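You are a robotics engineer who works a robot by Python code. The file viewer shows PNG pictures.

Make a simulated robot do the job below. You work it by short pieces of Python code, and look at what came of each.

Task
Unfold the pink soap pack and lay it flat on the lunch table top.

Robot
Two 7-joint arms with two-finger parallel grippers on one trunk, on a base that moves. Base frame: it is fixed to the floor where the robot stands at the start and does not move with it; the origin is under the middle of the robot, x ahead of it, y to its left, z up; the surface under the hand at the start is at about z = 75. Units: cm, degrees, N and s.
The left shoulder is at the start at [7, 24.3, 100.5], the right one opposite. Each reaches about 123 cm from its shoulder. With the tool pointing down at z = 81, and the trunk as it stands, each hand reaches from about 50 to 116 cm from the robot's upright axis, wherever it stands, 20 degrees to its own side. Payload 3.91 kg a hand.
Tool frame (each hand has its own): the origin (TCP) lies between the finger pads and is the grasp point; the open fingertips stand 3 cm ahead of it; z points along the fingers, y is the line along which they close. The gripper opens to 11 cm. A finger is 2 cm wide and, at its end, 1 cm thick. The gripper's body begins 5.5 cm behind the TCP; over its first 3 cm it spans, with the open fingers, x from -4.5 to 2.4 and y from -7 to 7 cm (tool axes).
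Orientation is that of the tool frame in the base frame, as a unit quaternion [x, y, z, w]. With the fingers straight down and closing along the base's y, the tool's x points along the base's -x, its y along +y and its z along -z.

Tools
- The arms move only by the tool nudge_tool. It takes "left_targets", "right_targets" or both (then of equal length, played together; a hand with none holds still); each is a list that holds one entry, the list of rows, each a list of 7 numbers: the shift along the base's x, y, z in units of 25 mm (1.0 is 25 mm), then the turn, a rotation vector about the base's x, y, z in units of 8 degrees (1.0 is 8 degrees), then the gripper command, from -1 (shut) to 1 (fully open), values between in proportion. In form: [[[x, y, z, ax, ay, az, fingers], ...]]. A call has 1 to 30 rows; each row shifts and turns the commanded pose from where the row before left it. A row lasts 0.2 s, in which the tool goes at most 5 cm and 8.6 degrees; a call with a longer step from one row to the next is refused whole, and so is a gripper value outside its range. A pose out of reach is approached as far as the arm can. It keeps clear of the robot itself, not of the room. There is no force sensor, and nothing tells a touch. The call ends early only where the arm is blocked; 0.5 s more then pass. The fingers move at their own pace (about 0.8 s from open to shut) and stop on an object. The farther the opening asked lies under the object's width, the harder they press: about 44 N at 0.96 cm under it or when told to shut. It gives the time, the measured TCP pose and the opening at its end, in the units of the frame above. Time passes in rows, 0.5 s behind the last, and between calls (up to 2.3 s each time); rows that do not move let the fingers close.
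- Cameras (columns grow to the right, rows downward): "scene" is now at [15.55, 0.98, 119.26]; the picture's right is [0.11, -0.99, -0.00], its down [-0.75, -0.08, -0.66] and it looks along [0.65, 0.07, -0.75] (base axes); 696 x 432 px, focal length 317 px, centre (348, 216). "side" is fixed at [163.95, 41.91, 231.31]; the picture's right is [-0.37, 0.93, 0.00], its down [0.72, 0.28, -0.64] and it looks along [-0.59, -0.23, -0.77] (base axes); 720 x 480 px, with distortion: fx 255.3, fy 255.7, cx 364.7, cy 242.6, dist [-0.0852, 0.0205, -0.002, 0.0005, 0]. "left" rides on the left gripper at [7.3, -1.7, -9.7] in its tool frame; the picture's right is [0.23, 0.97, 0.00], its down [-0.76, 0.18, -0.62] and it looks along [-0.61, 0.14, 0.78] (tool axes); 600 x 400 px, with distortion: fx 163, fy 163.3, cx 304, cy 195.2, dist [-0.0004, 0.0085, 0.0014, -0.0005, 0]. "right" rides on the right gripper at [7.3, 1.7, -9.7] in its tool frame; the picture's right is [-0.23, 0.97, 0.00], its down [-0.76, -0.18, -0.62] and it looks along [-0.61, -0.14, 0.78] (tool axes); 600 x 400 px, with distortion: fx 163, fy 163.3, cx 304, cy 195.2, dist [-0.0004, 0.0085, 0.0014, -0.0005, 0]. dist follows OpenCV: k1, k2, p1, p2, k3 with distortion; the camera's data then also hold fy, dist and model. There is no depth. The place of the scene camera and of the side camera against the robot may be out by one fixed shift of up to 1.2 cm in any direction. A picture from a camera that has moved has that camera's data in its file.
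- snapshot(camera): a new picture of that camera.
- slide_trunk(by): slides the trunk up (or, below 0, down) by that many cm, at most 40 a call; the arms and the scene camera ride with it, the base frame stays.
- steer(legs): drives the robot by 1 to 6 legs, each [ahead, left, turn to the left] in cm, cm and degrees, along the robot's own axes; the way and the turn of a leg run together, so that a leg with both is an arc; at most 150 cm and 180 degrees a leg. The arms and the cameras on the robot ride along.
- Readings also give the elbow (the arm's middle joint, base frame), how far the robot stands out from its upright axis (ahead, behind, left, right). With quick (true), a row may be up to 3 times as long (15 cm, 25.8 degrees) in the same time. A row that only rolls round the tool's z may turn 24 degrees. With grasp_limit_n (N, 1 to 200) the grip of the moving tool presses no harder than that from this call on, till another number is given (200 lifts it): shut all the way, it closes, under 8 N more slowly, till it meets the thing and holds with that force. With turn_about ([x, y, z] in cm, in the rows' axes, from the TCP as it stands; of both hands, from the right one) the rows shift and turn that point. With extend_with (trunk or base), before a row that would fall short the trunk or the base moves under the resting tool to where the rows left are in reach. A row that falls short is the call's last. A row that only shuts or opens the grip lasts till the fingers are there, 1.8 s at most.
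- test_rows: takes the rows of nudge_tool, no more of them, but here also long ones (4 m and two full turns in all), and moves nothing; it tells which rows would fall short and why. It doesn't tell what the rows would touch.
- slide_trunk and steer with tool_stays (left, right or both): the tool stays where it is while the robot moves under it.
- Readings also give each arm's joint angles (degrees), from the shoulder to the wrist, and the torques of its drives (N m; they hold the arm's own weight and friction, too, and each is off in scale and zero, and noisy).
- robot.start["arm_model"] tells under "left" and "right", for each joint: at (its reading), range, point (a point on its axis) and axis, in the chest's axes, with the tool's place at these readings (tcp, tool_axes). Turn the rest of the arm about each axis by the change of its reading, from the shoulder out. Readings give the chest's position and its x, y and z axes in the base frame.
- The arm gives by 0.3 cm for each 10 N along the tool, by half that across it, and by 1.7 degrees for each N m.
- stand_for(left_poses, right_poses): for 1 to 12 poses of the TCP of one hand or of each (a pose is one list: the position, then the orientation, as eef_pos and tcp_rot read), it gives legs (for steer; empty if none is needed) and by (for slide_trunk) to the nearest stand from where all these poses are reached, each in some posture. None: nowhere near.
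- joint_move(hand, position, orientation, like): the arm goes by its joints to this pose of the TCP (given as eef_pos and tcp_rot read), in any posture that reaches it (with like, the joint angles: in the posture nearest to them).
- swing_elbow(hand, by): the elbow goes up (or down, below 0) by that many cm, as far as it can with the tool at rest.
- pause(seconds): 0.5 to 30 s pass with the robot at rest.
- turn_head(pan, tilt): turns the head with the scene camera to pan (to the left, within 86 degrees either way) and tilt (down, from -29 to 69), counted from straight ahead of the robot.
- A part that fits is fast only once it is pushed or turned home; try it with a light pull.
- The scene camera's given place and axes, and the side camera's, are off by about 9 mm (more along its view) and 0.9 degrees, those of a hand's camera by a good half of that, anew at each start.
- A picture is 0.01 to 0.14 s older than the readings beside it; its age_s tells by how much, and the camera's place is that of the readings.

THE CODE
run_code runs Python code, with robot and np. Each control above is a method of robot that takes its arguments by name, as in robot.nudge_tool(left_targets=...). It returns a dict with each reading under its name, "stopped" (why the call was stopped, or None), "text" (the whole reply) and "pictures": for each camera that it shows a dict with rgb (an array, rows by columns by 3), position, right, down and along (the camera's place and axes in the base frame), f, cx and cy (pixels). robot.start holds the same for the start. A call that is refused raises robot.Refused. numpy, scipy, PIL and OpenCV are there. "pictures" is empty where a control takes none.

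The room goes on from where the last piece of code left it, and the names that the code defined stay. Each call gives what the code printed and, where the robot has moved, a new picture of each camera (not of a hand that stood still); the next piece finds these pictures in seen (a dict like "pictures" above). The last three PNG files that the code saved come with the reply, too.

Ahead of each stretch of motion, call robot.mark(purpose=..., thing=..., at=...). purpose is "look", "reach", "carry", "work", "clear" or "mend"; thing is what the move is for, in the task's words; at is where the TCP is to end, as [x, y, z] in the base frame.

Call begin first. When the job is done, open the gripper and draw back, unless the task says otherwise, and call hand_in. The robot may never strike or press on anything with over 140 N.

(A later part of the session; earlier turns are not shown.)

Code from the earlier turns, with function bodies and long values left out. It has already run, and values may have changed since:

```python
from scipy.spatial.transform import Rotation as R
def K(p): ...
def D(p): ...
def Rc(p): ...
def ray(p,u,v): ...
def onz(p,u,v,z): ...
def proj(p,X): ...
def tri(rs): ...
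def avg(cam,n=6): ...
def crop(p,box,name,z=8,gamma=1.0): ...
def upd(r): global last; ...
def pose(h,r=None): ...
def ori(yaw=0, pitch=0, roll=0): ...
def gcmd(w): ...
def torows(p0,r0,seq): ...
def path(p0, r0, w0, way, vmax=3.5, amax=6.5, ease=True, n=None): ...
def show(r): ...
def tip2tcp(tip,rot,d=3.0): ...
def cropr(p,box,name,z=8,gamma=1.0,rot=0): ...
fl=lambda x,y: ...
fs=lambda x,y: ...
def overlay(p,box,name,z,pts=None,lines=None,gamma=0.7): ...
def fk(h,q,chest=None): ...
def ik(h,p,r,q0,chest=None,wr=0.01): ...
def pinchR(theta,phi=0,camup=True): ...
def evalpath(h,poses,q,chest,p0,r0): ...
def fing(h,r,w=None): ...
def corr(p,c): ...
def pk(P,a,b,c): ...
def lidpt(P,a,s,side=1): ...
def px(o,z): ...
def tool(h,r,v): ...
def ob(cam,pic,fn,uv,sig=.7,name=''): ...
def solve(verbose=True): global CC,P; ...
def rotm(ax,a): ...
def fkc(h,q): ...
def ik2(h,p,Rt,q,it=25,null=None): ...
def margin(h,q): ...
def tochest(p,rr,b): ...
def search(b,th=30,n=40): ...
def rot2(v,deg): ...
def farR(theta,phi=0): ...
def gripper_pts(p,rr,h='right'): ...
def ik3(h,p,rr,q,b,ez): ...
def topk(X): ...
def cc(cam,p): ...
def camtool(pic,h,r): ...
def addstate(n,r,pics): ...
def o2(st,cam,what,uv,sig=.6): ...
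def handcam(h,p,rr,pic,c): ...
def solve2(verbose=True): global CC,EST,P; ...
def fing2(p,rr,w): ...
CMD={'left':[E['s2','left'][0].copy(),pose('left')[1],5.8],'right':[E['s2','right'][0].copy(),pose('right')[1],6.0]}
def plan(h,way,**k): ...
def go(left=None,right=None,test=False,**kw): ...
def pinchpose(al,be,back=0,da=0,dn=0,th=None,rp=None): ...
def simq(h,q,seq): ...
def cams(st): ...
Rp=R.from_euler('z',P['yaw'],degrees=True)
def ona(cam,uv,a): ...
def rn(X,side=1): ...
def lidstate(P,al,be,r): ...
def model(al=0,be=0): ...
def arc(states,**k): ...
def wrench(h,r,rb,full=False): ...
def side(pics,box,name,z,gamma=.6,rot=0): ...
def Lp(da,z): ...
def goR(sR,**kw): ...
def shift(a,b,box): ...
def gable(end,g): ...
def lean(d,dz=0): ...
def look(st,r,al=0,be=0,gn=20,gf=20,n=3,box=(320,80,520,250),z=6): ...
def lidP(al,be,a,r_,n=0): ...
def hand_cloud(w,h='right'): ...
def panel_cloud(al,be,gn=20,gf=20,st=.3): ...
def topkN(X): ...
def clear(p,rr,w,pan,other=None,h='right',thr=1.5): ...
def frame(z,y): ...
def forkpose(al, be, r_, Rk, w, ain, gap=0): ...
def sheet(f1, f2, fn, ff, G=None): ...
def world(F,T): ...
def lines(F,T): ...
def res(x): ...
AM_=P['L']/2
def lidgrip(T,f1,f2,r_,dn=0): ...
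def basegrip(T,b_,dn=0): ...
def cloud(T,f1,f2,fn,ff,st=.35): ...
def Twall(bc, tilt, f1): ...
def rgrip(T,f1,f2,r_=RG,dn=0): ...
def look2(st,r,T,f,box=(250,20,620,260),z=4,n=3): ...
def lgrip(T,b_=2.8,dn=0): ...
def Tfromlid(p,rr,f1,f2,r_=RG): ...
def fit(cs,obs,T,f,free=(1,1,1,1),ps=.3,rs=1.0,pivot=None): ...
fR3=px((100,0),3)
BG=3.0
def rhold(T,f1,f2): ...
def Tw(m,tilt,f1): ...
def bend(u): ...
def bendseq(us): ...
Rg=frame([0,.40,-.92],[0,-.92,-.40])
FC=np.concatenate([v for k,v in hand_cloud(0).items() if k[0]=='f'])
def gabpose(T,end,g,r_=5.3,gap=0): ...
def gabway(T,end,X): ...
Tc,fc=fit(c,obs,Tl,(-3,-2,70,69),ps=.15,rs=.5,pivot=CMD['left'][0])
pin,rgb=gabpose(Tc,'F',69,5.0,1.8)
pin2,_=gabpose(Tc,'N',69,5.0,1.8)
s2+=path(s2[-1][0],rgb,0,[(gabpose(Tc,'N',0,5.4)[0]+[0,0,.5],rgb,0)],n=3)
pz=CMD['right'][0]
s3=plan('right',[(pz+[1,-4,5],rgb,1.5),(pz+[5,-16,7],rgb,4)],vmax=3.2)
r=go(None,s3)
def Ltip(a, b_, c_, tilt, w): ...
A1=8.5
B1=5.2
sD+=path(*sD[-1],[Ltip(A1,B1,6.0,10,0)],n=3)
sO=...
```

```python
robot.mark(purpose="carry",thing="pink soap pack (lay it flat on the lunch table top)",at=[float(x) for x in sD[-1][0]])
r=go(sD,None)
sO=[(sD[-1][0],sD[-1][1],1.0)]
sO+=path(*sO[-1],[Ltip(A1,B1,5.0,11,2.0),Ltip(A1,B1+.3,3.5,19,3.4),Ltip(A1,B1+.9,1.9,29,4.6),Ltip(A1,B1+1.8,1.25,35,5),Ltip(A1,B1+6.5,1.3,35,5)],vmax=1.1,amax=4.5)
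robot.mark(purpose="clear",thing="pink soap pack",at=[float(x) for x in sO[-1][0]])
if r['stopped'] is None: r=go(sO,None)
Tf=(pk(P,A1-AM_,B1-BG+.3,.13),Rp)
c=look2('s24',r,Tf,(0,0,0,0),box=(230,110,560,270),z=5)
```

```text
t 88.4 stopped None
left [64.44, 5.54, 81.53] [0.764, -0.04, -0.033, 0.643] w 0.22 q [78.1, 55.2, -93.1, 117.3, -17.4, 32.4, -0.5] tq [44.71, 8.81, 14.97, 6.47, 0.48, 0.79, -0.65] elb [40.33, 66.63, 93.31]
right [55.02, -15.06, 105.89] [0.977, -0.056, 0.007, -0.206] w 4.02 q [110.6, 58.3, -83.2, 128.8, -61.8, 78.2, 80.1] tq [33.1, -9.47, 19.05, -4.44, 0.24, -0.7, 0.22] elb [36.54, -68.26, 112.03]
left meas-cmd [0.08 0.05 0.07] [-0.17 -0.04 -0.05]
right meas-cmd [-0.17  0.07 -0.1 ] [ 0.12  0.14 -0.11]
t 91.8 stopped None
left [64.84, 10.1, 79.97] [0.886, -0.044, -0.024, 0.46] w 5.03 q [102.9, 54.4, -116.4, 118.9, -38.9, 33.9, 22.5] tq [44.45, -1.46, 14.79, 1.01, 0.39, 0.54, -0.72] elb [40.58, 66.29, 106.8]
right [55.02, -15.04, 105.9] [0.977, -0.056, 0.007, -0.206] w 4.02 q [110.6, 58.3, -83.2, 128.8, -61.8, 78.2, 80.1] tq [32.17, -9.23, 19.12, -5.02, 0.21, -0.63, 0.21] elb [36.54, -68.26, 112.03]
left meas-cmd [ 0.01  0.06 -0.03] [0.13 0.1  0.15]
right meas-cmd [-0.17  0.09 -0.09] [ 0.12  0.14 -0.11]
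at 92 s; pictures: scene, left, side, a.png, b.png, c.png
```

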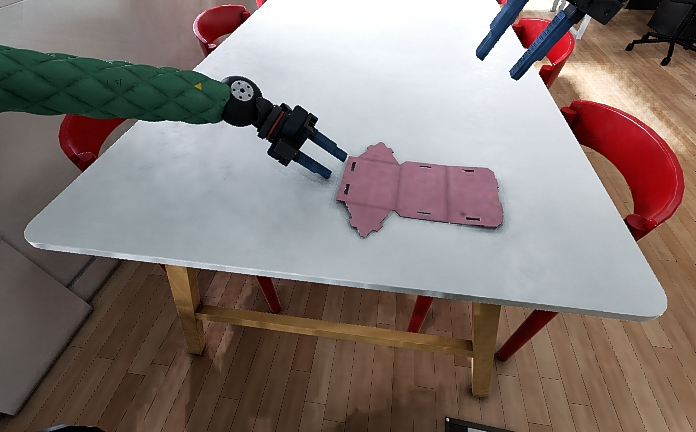

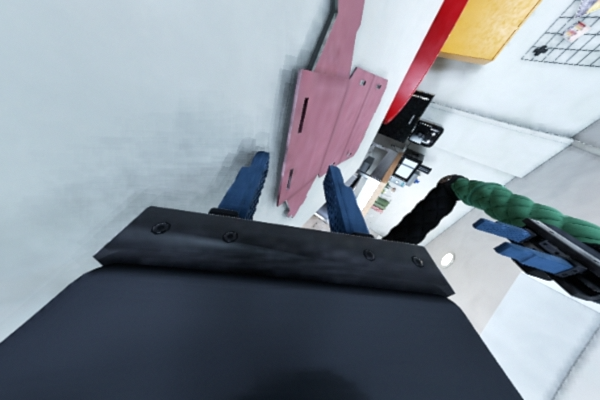

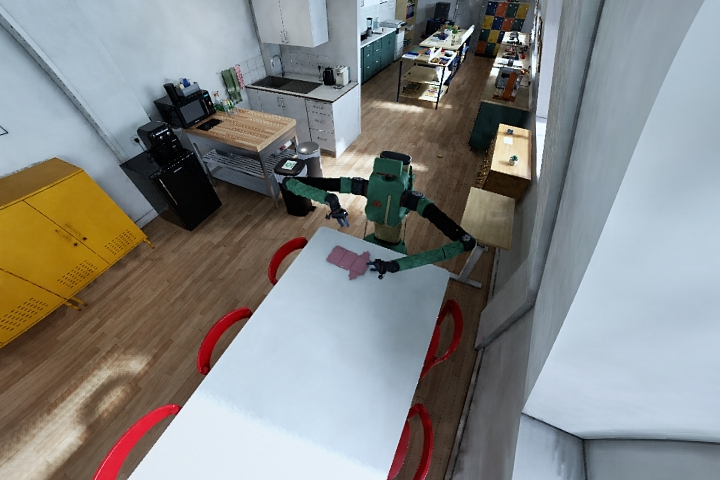

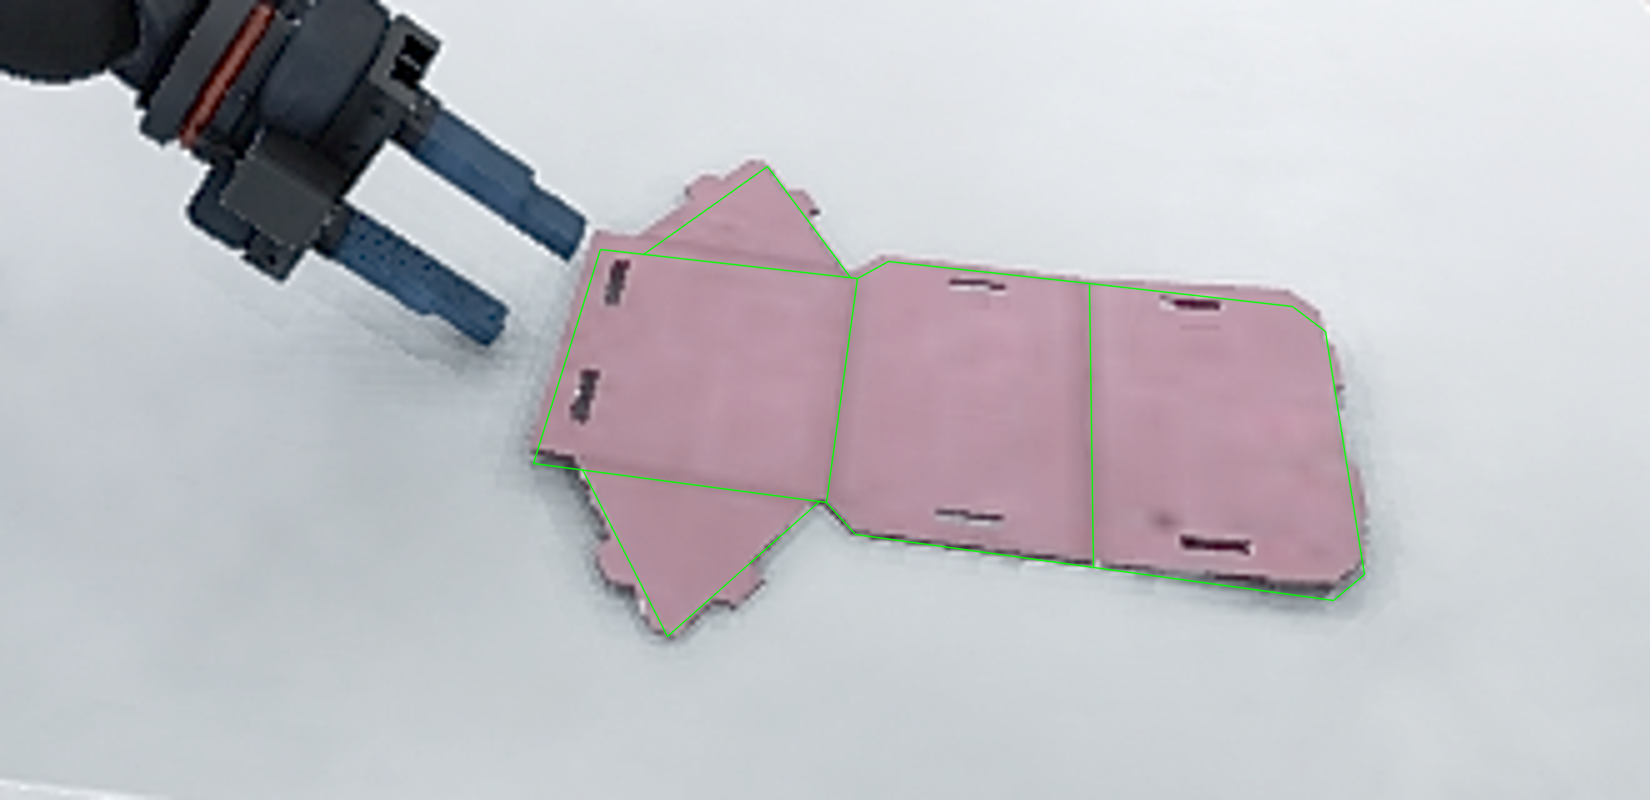

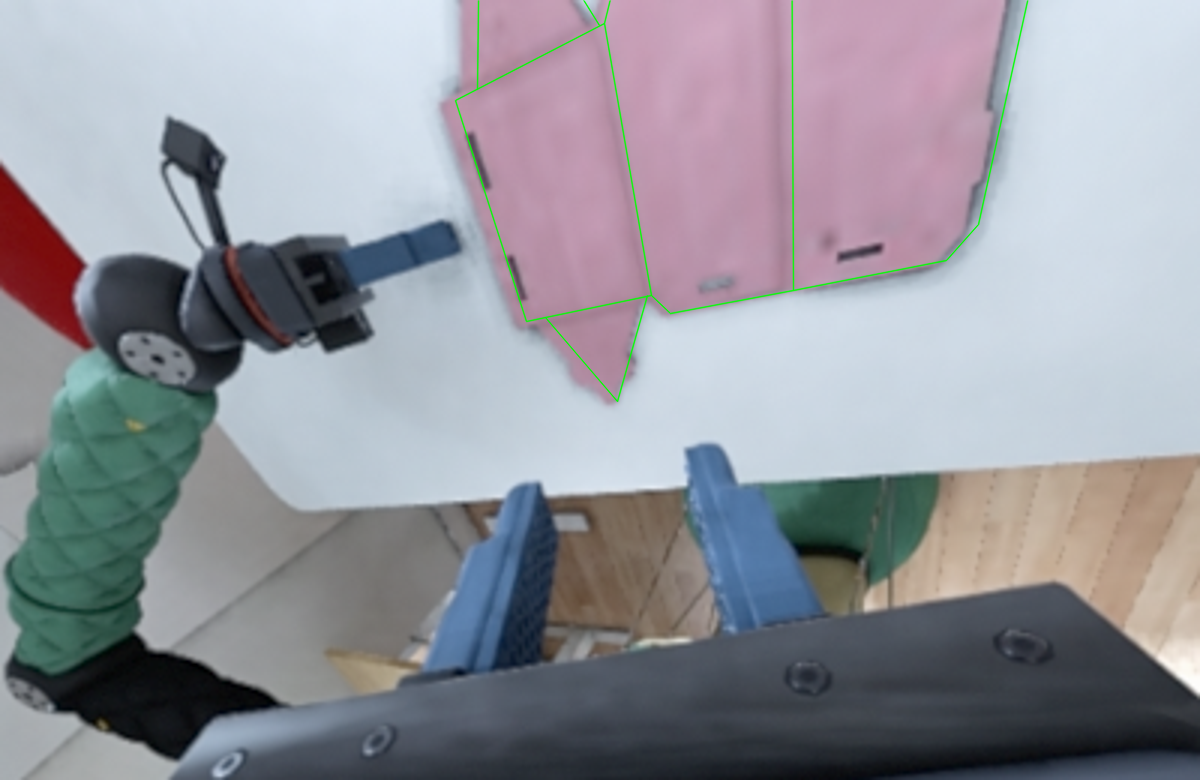

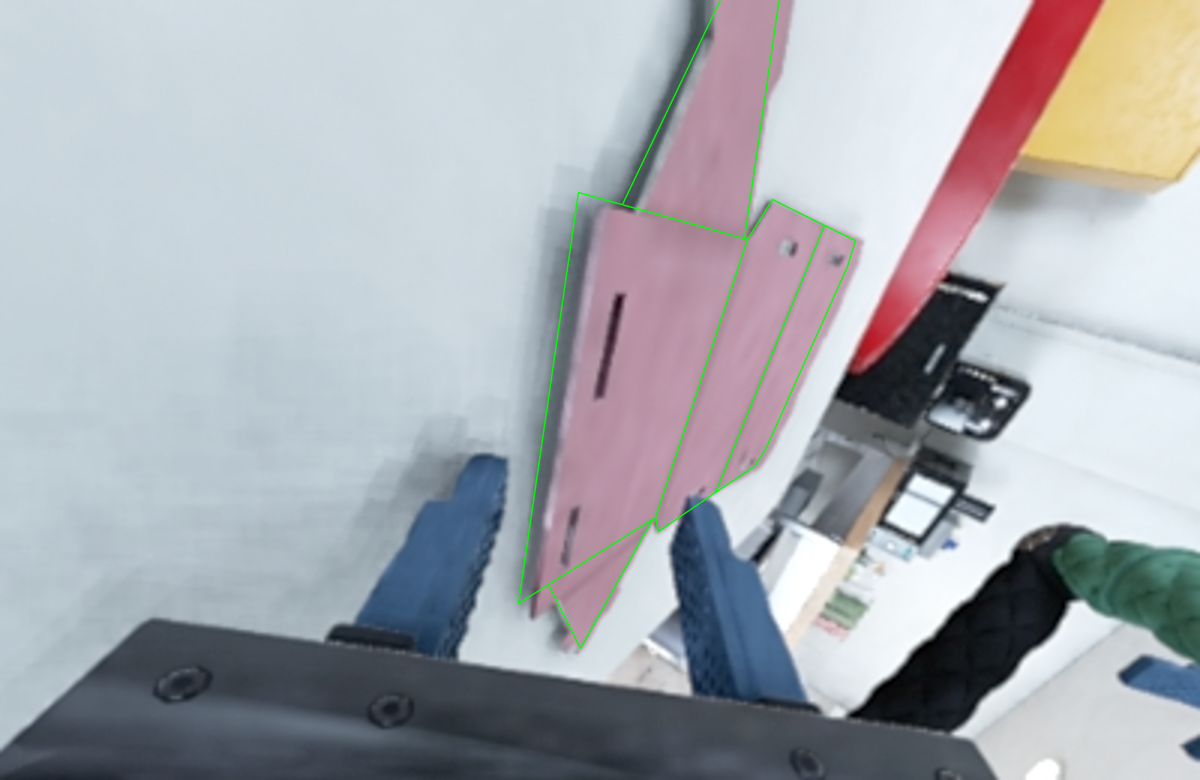

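```python
r24=r
fS=px((230,110),5)
obs=[('scene',fS,dict(oN=(534,451),oF=(597,232),gF=(760,161),gN=(662,635),wN=(853,532),h2N=(1097,564),mN=(1333,582),eN=(1362,560),mF=(1290,290),eF=(1318,311),wF=(886,258),h1F=(852,272),h1N=(824,498))),
('left',fR3,dict(oF=(602,207),oN=(533,615),wF=(773,201),mF=(861,241),h1F=(748,237),h2F=(822,226))),('right',fR3,dict(oF=(442,102),oN=(520,324),wN=(670,313),mN=(944,262),gN=(610,403)))]
Te,fe=fit(c,obs,Tf,(3,4,-3,-3),ps=.5,rs=4)
W=world(sheet(*fe),Te);print({k:topk(v).round(1).tolist() for k,v in W.items()})
overlay(c['scene'],(310,125,530,255),'a.png',7,lines=lines(sheet(*fe),Te))
```

```text
d [-0.04  0.13  0.46  3.72 -0.47  0.39] folds [ 2.9  5.1 -1.9 -1.7] res 1.7 0.61
{'oN': [1.6, 9.2, 1.0], 'oF': [15.3, 9.3, 1.0], 'h1N': [1.6, -2.3, 0.3], 'h1F': [15.3, -2.2, 0.3], 'wN': [0.2, -3.6, 0.2], 'wF': [16.8, -3.5, 0.3], 'h2N': [0.2, -12.4, 0.1], 'h2F': [16.9, -12.2, 0.2], 'mN': [0.3, -20.8, 0.7], 'mF': [16.9, -20.7, 0.8], 'eN': [1.8, -22.1, 0.8], 'eF': [15.5, -22.0, 0.9], 'gN': [-6.0, 2.6, 0.3], 'gNl': [1.6, 7.3, 0.9], 'gNr': [1.6, -2.0, 0.3], 'gF': [22.9, 2.8, 0.4], 'gFl': [15.3, 7.4, 0.9], 'gFr': [15.3, -1.9, 0.3]}
at 92 s; pictures: a.png
```

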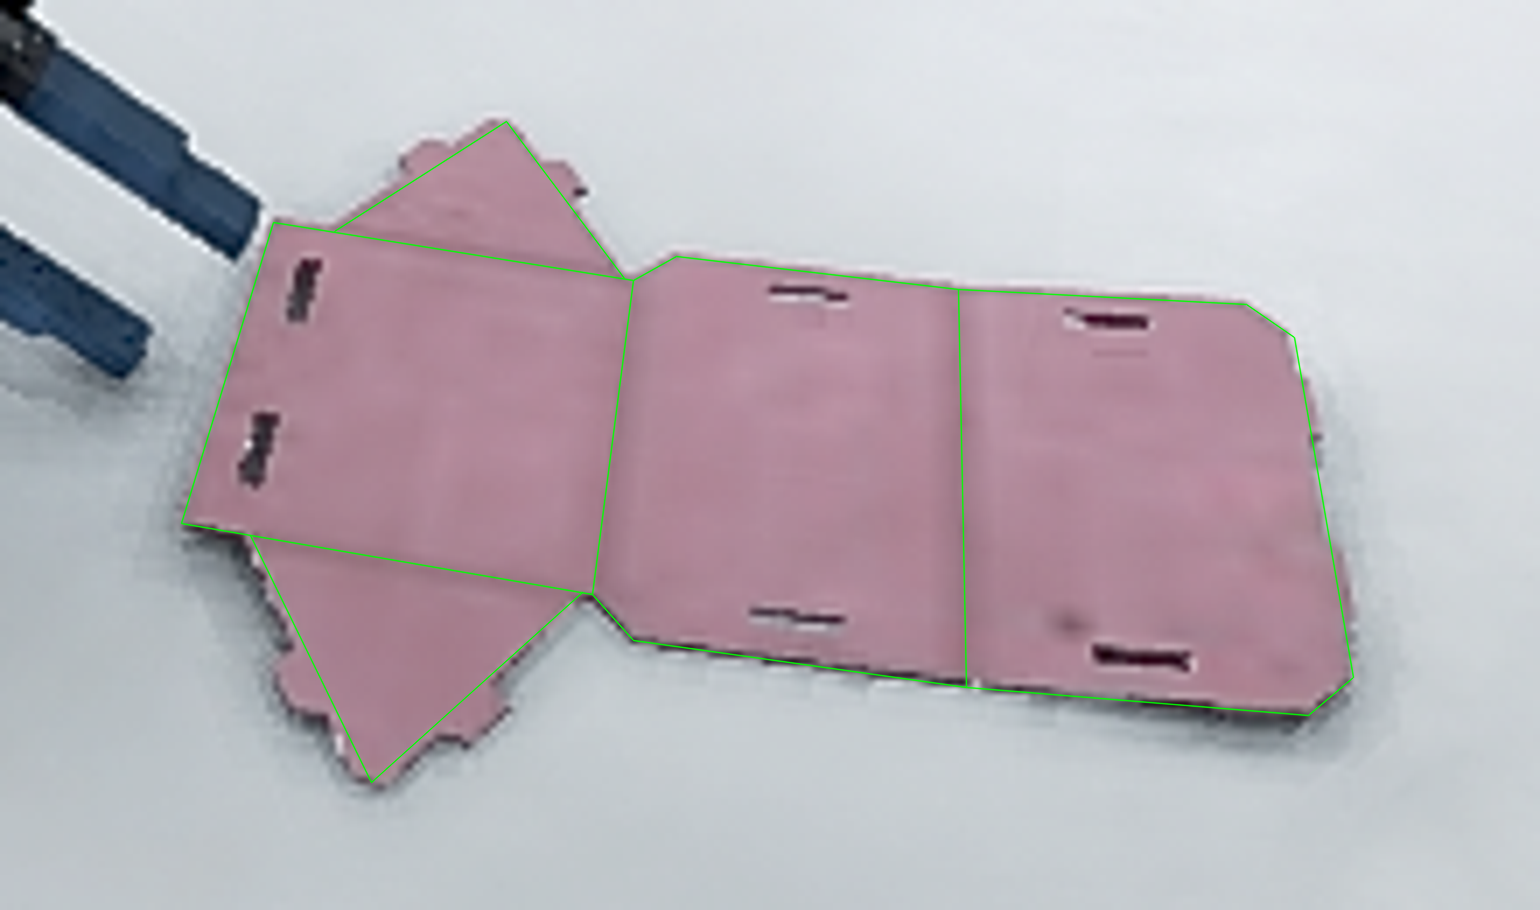

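```python
def presspose(a,b_,c_,Rk):
    X=Rk.apply(FC);k=X[:,2]<X[:,2].min()+.01;return pk(P,*(np.array([a,b_,c_])-X[k].mean(0))),Rp*Rk,0
RkL=R.from_euler('x',45,degrees=True)*frame([0,-1,0],[0,0,1])
sR=plan('right',[presspose(8.5,-19,4,Rg),presspose(8.5,-19,1.4,Rg)],vmax=3.3)
sR+=path(*sR[-1],[presspose(8.5,-19,.15,Rg)],n=3)
q=presspose(8.5,10,2.6,R.from_euler('x',40,degrees=True)*frame([0,-1,0],[0,0,1]))
sL=plan('left',[(q[0],q[1],1),presspose(8.5,6.8,2.2,RkL),presspose(8.5,6.8,1.4,RkL)],n=len(sR)-3)
sL+=path(*sL[-1],[presspose(8.5,6.8,.15,RkL)],n=3)
pan=cloud(Te,*fe)
print([min(clear(p,rr,w,pan,h='left',thr=30).values()) for p,rr,w in sL],simq('right',r['right_joint angles'],sR),simq('left',r['left_joint angles'],sL))
sR+=[sR[-1]]*3;sL+=[sL[-1]]*3
robot.mark(purpose="work",thing="pink soap pack (smooth it flat)",at=[float(x) for x in sR[-1][0]])
r=go(sL,sR)
pl,rl,_=CMD['left'];pr,rr_,_=CMD['right']
sL=plan('left',[(pl+[0,.3,2.5],rl,0),(pl+[0,7,10],rl,7),(pl+[0,15,16],rl,11)],vmax=3.2)
sR=plan('right',[(pr+[0,-.3,2.5],rr_,0),(pr+[0,-4,11],rr_,7),(pr+[0,-9,19],rr_,11)],n=len(sL))
robot.mark(purpose="clear",thing="pink soap pack",at=[float(x) for x in sR[-1][0]])
r=go(sL,sR)
Tf=(Te[0]*[1,1,0]+[0,0,P['zt']+.13],R.from_euler('z',Te[1].as_euler('xyz')[2]))
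c=look2('s25',r,Tf,(0,0,0,0),box=(310,125,530,255),z=7)
crop(c['scene'],(310,125,530,255),'b.png',7,.8)
```

```text
[0.8, 1.2, 1.6, 1.6, 1.3, 1.2, 1.2, 1.3, 1.3, 1.0, 0.5, 0.2, 0.1, 0.1] (array([ 90.,  64., -97., 126., -84.,  63.,  65.]), array([ 34. , -71.3, 100.6])) (array([ 108.,   45., -125.,  118.,  -47.,   30.,   34.]), array([ 45.9,  59.9, 112.1]))
t 95.3 stopped None
left [64.5, 5.51, 78.01] [0.922, -0.046, -0.019, 0.384] w 0.0 q [110.9, 44.9, -125.5, 119.6, -46.8, 29.0, 34.3] tq [45.2, -1.15, 11.61, -1.74, -0.07, 0.89, -0.72] elb [45.58, 60.29, 112.27]
right [61.4, -21.98, 78.43] [0.978, -0.052, 0.008, -0.203] w 0.01 q [91.4, 64.8, -96.4, 126.9, -83.4, 63.7, 65.6] tq [31.18, -1.53, 19.89, 0.97, -0.09, -0.44, 0.16] elb [33.34, -71.45, 100.53]
left meas-cmd [ 0.14 -0.04  0.1 ] [-0.22  0.01  0.19]
right meas-cmd [-0.14 -0.19  0.2 ] [-0.03  0.32 -0.13]
t 98.2 stopped None
left [64.37, 20.61, 93.98] [0.922, -0.047, -0.019, 0.384] w 10.98 q [123.4, 62.3, -121.6, 119.2, -39.6, 52.4, 30.0] tq [36.9, -11.93, 14.47, -4.7, 0.37, 0.43, -0.69] elb [31.81, 70.8, 114.69]
right [61.48, -30.71, 97.31] [0.977, -0.054, 0.01, -0.204] w 10.97 q [103.5, 71.9, -88.0, 122.5, -66.1, 79.9, 57.9] tq [30.17, -8.43, 21.39, -1.28, 0.27, -0.65, 0.22] elb [26.99, -74.71, 105.24]
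left meas-cmd [0.01 0.06 0.07] [-0.22 -0.04  0.08]
right meas-cmd [-0.06  0.08  0.08] [ 0.1   0.13 -0.4 ]
at 98 s; pictures: scene, right, left, side, a.png, c.png, b.png
```

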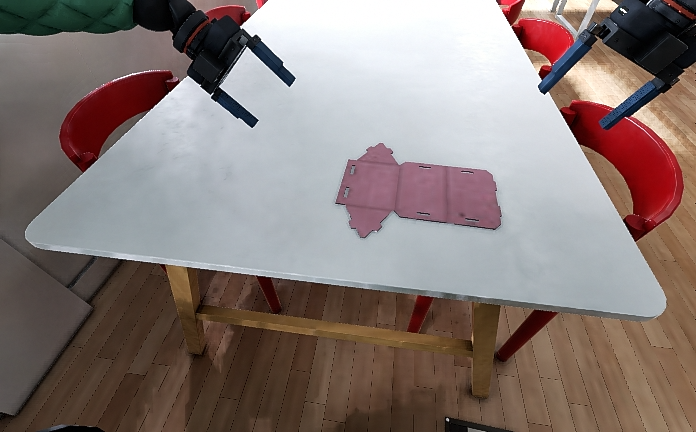

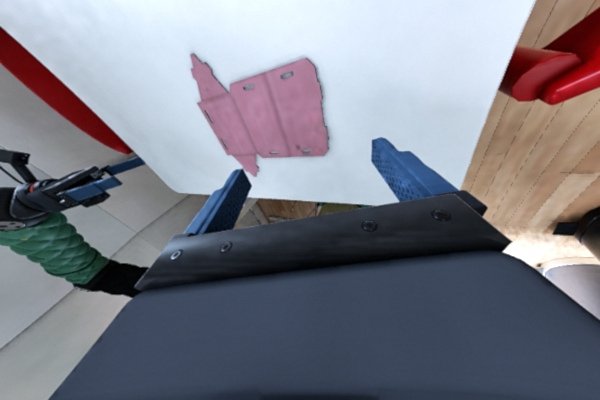

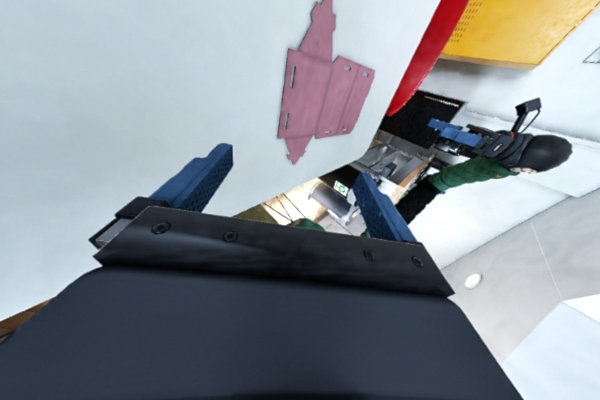

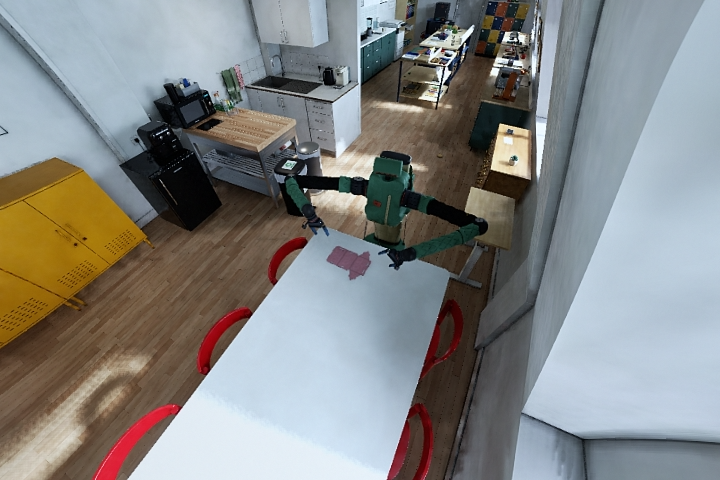

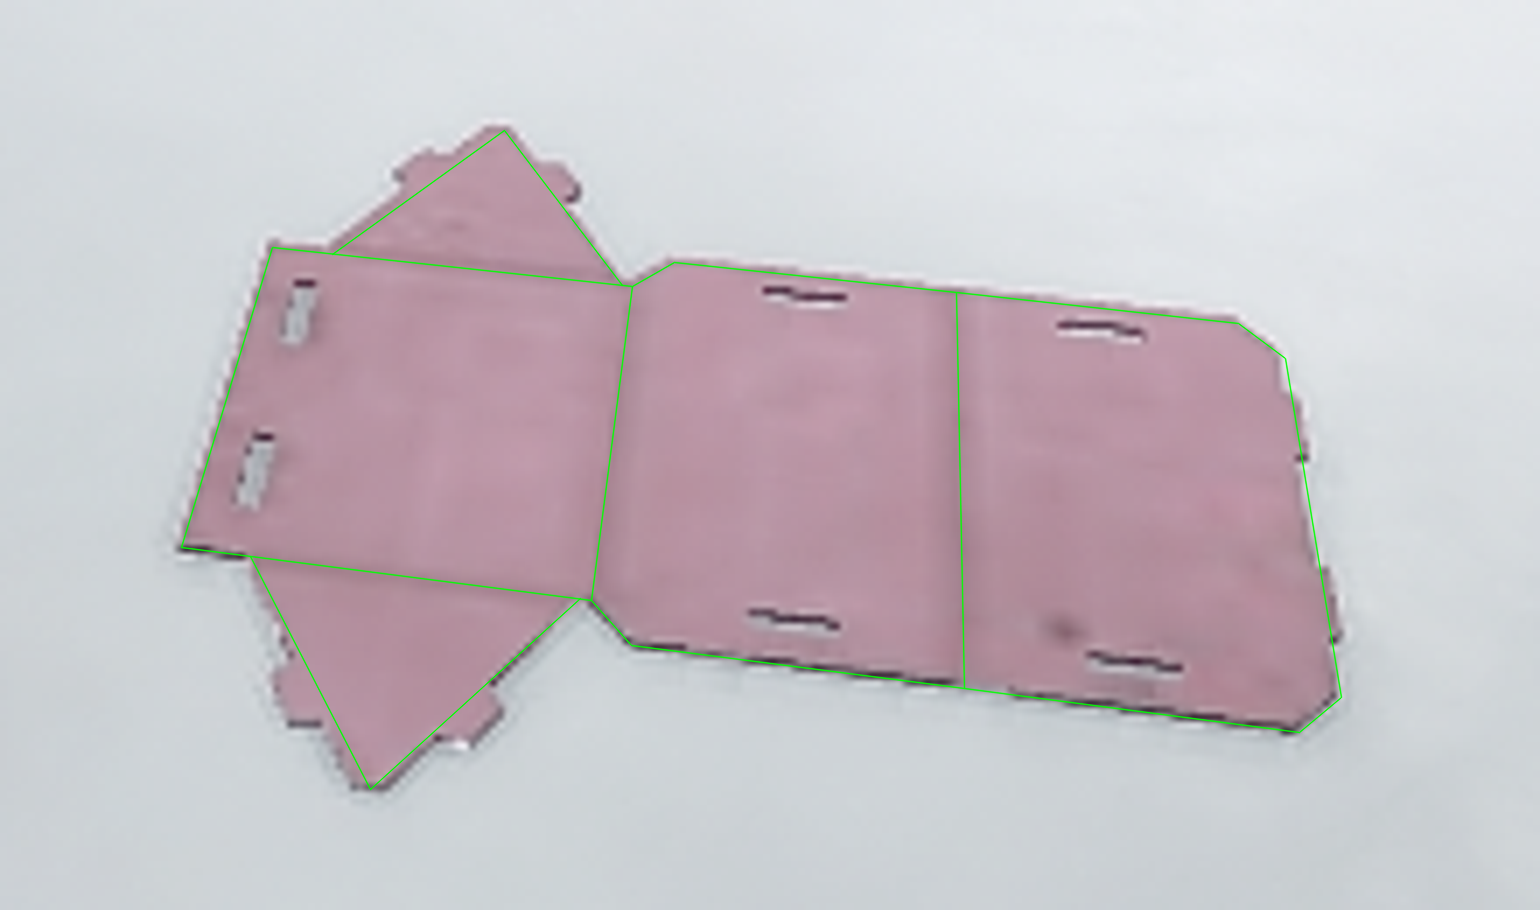

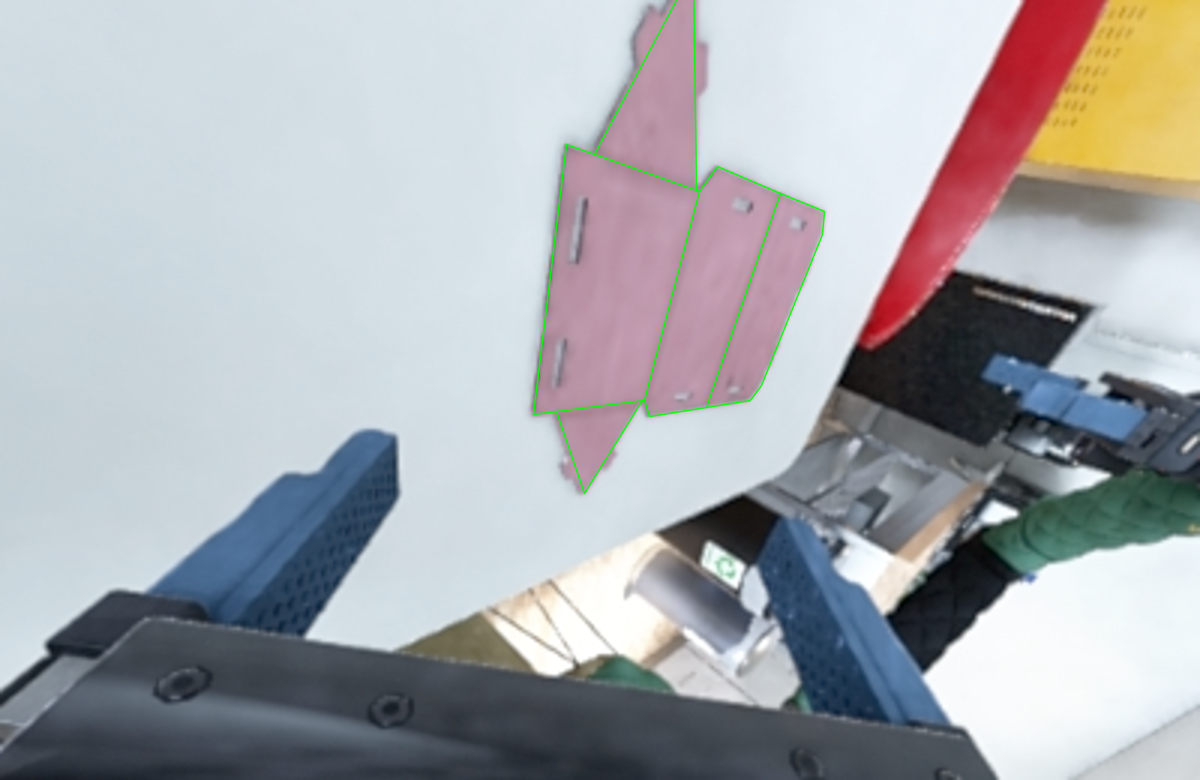

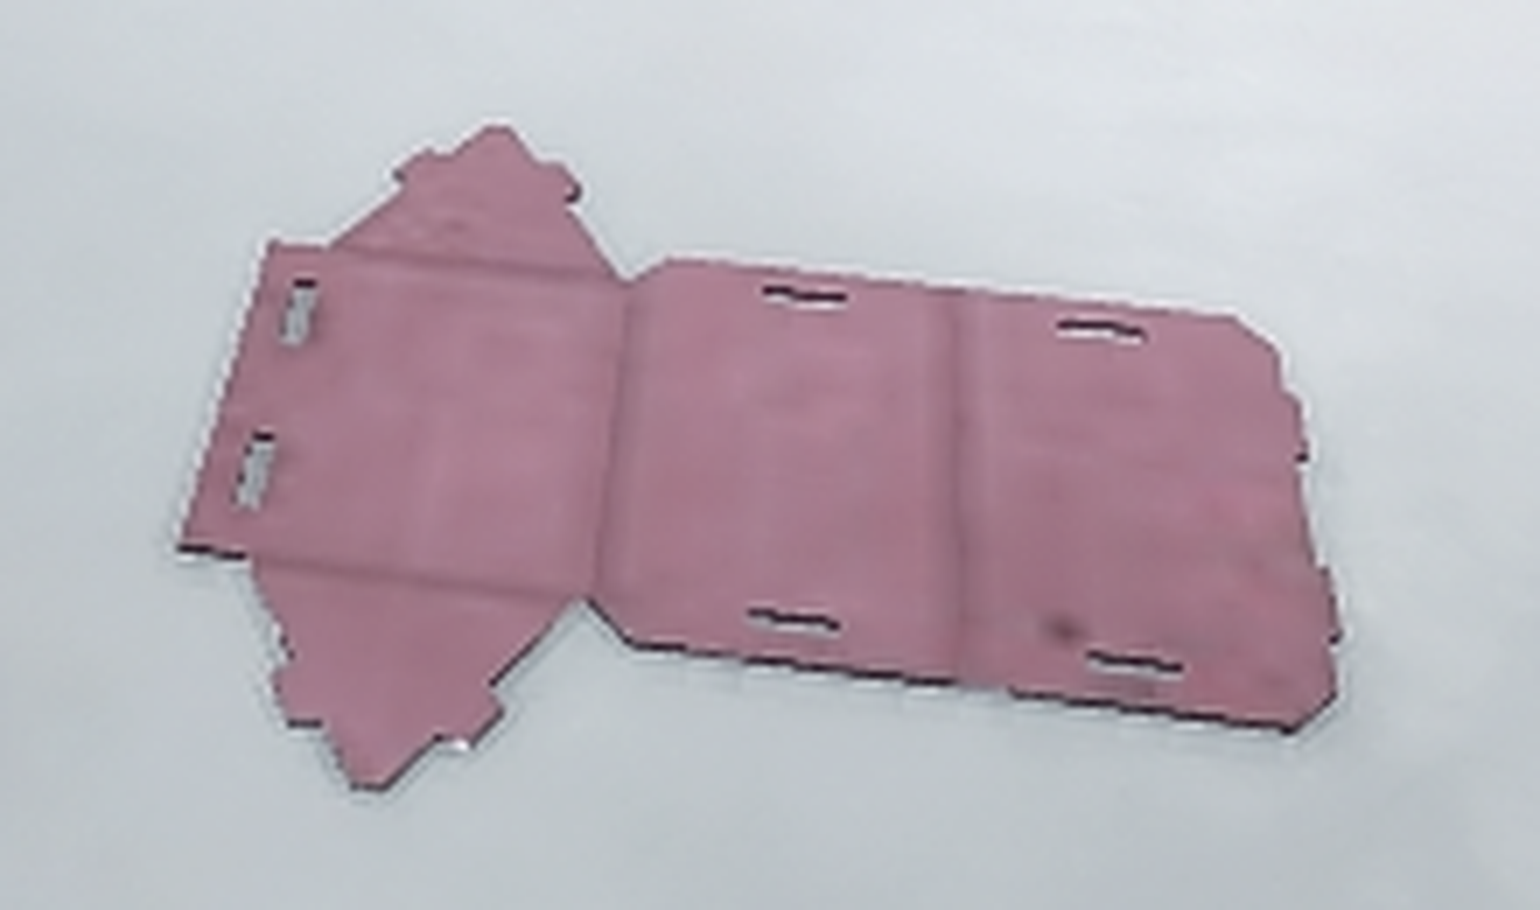

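Request:
hand_in()

```text
Handed in.
```

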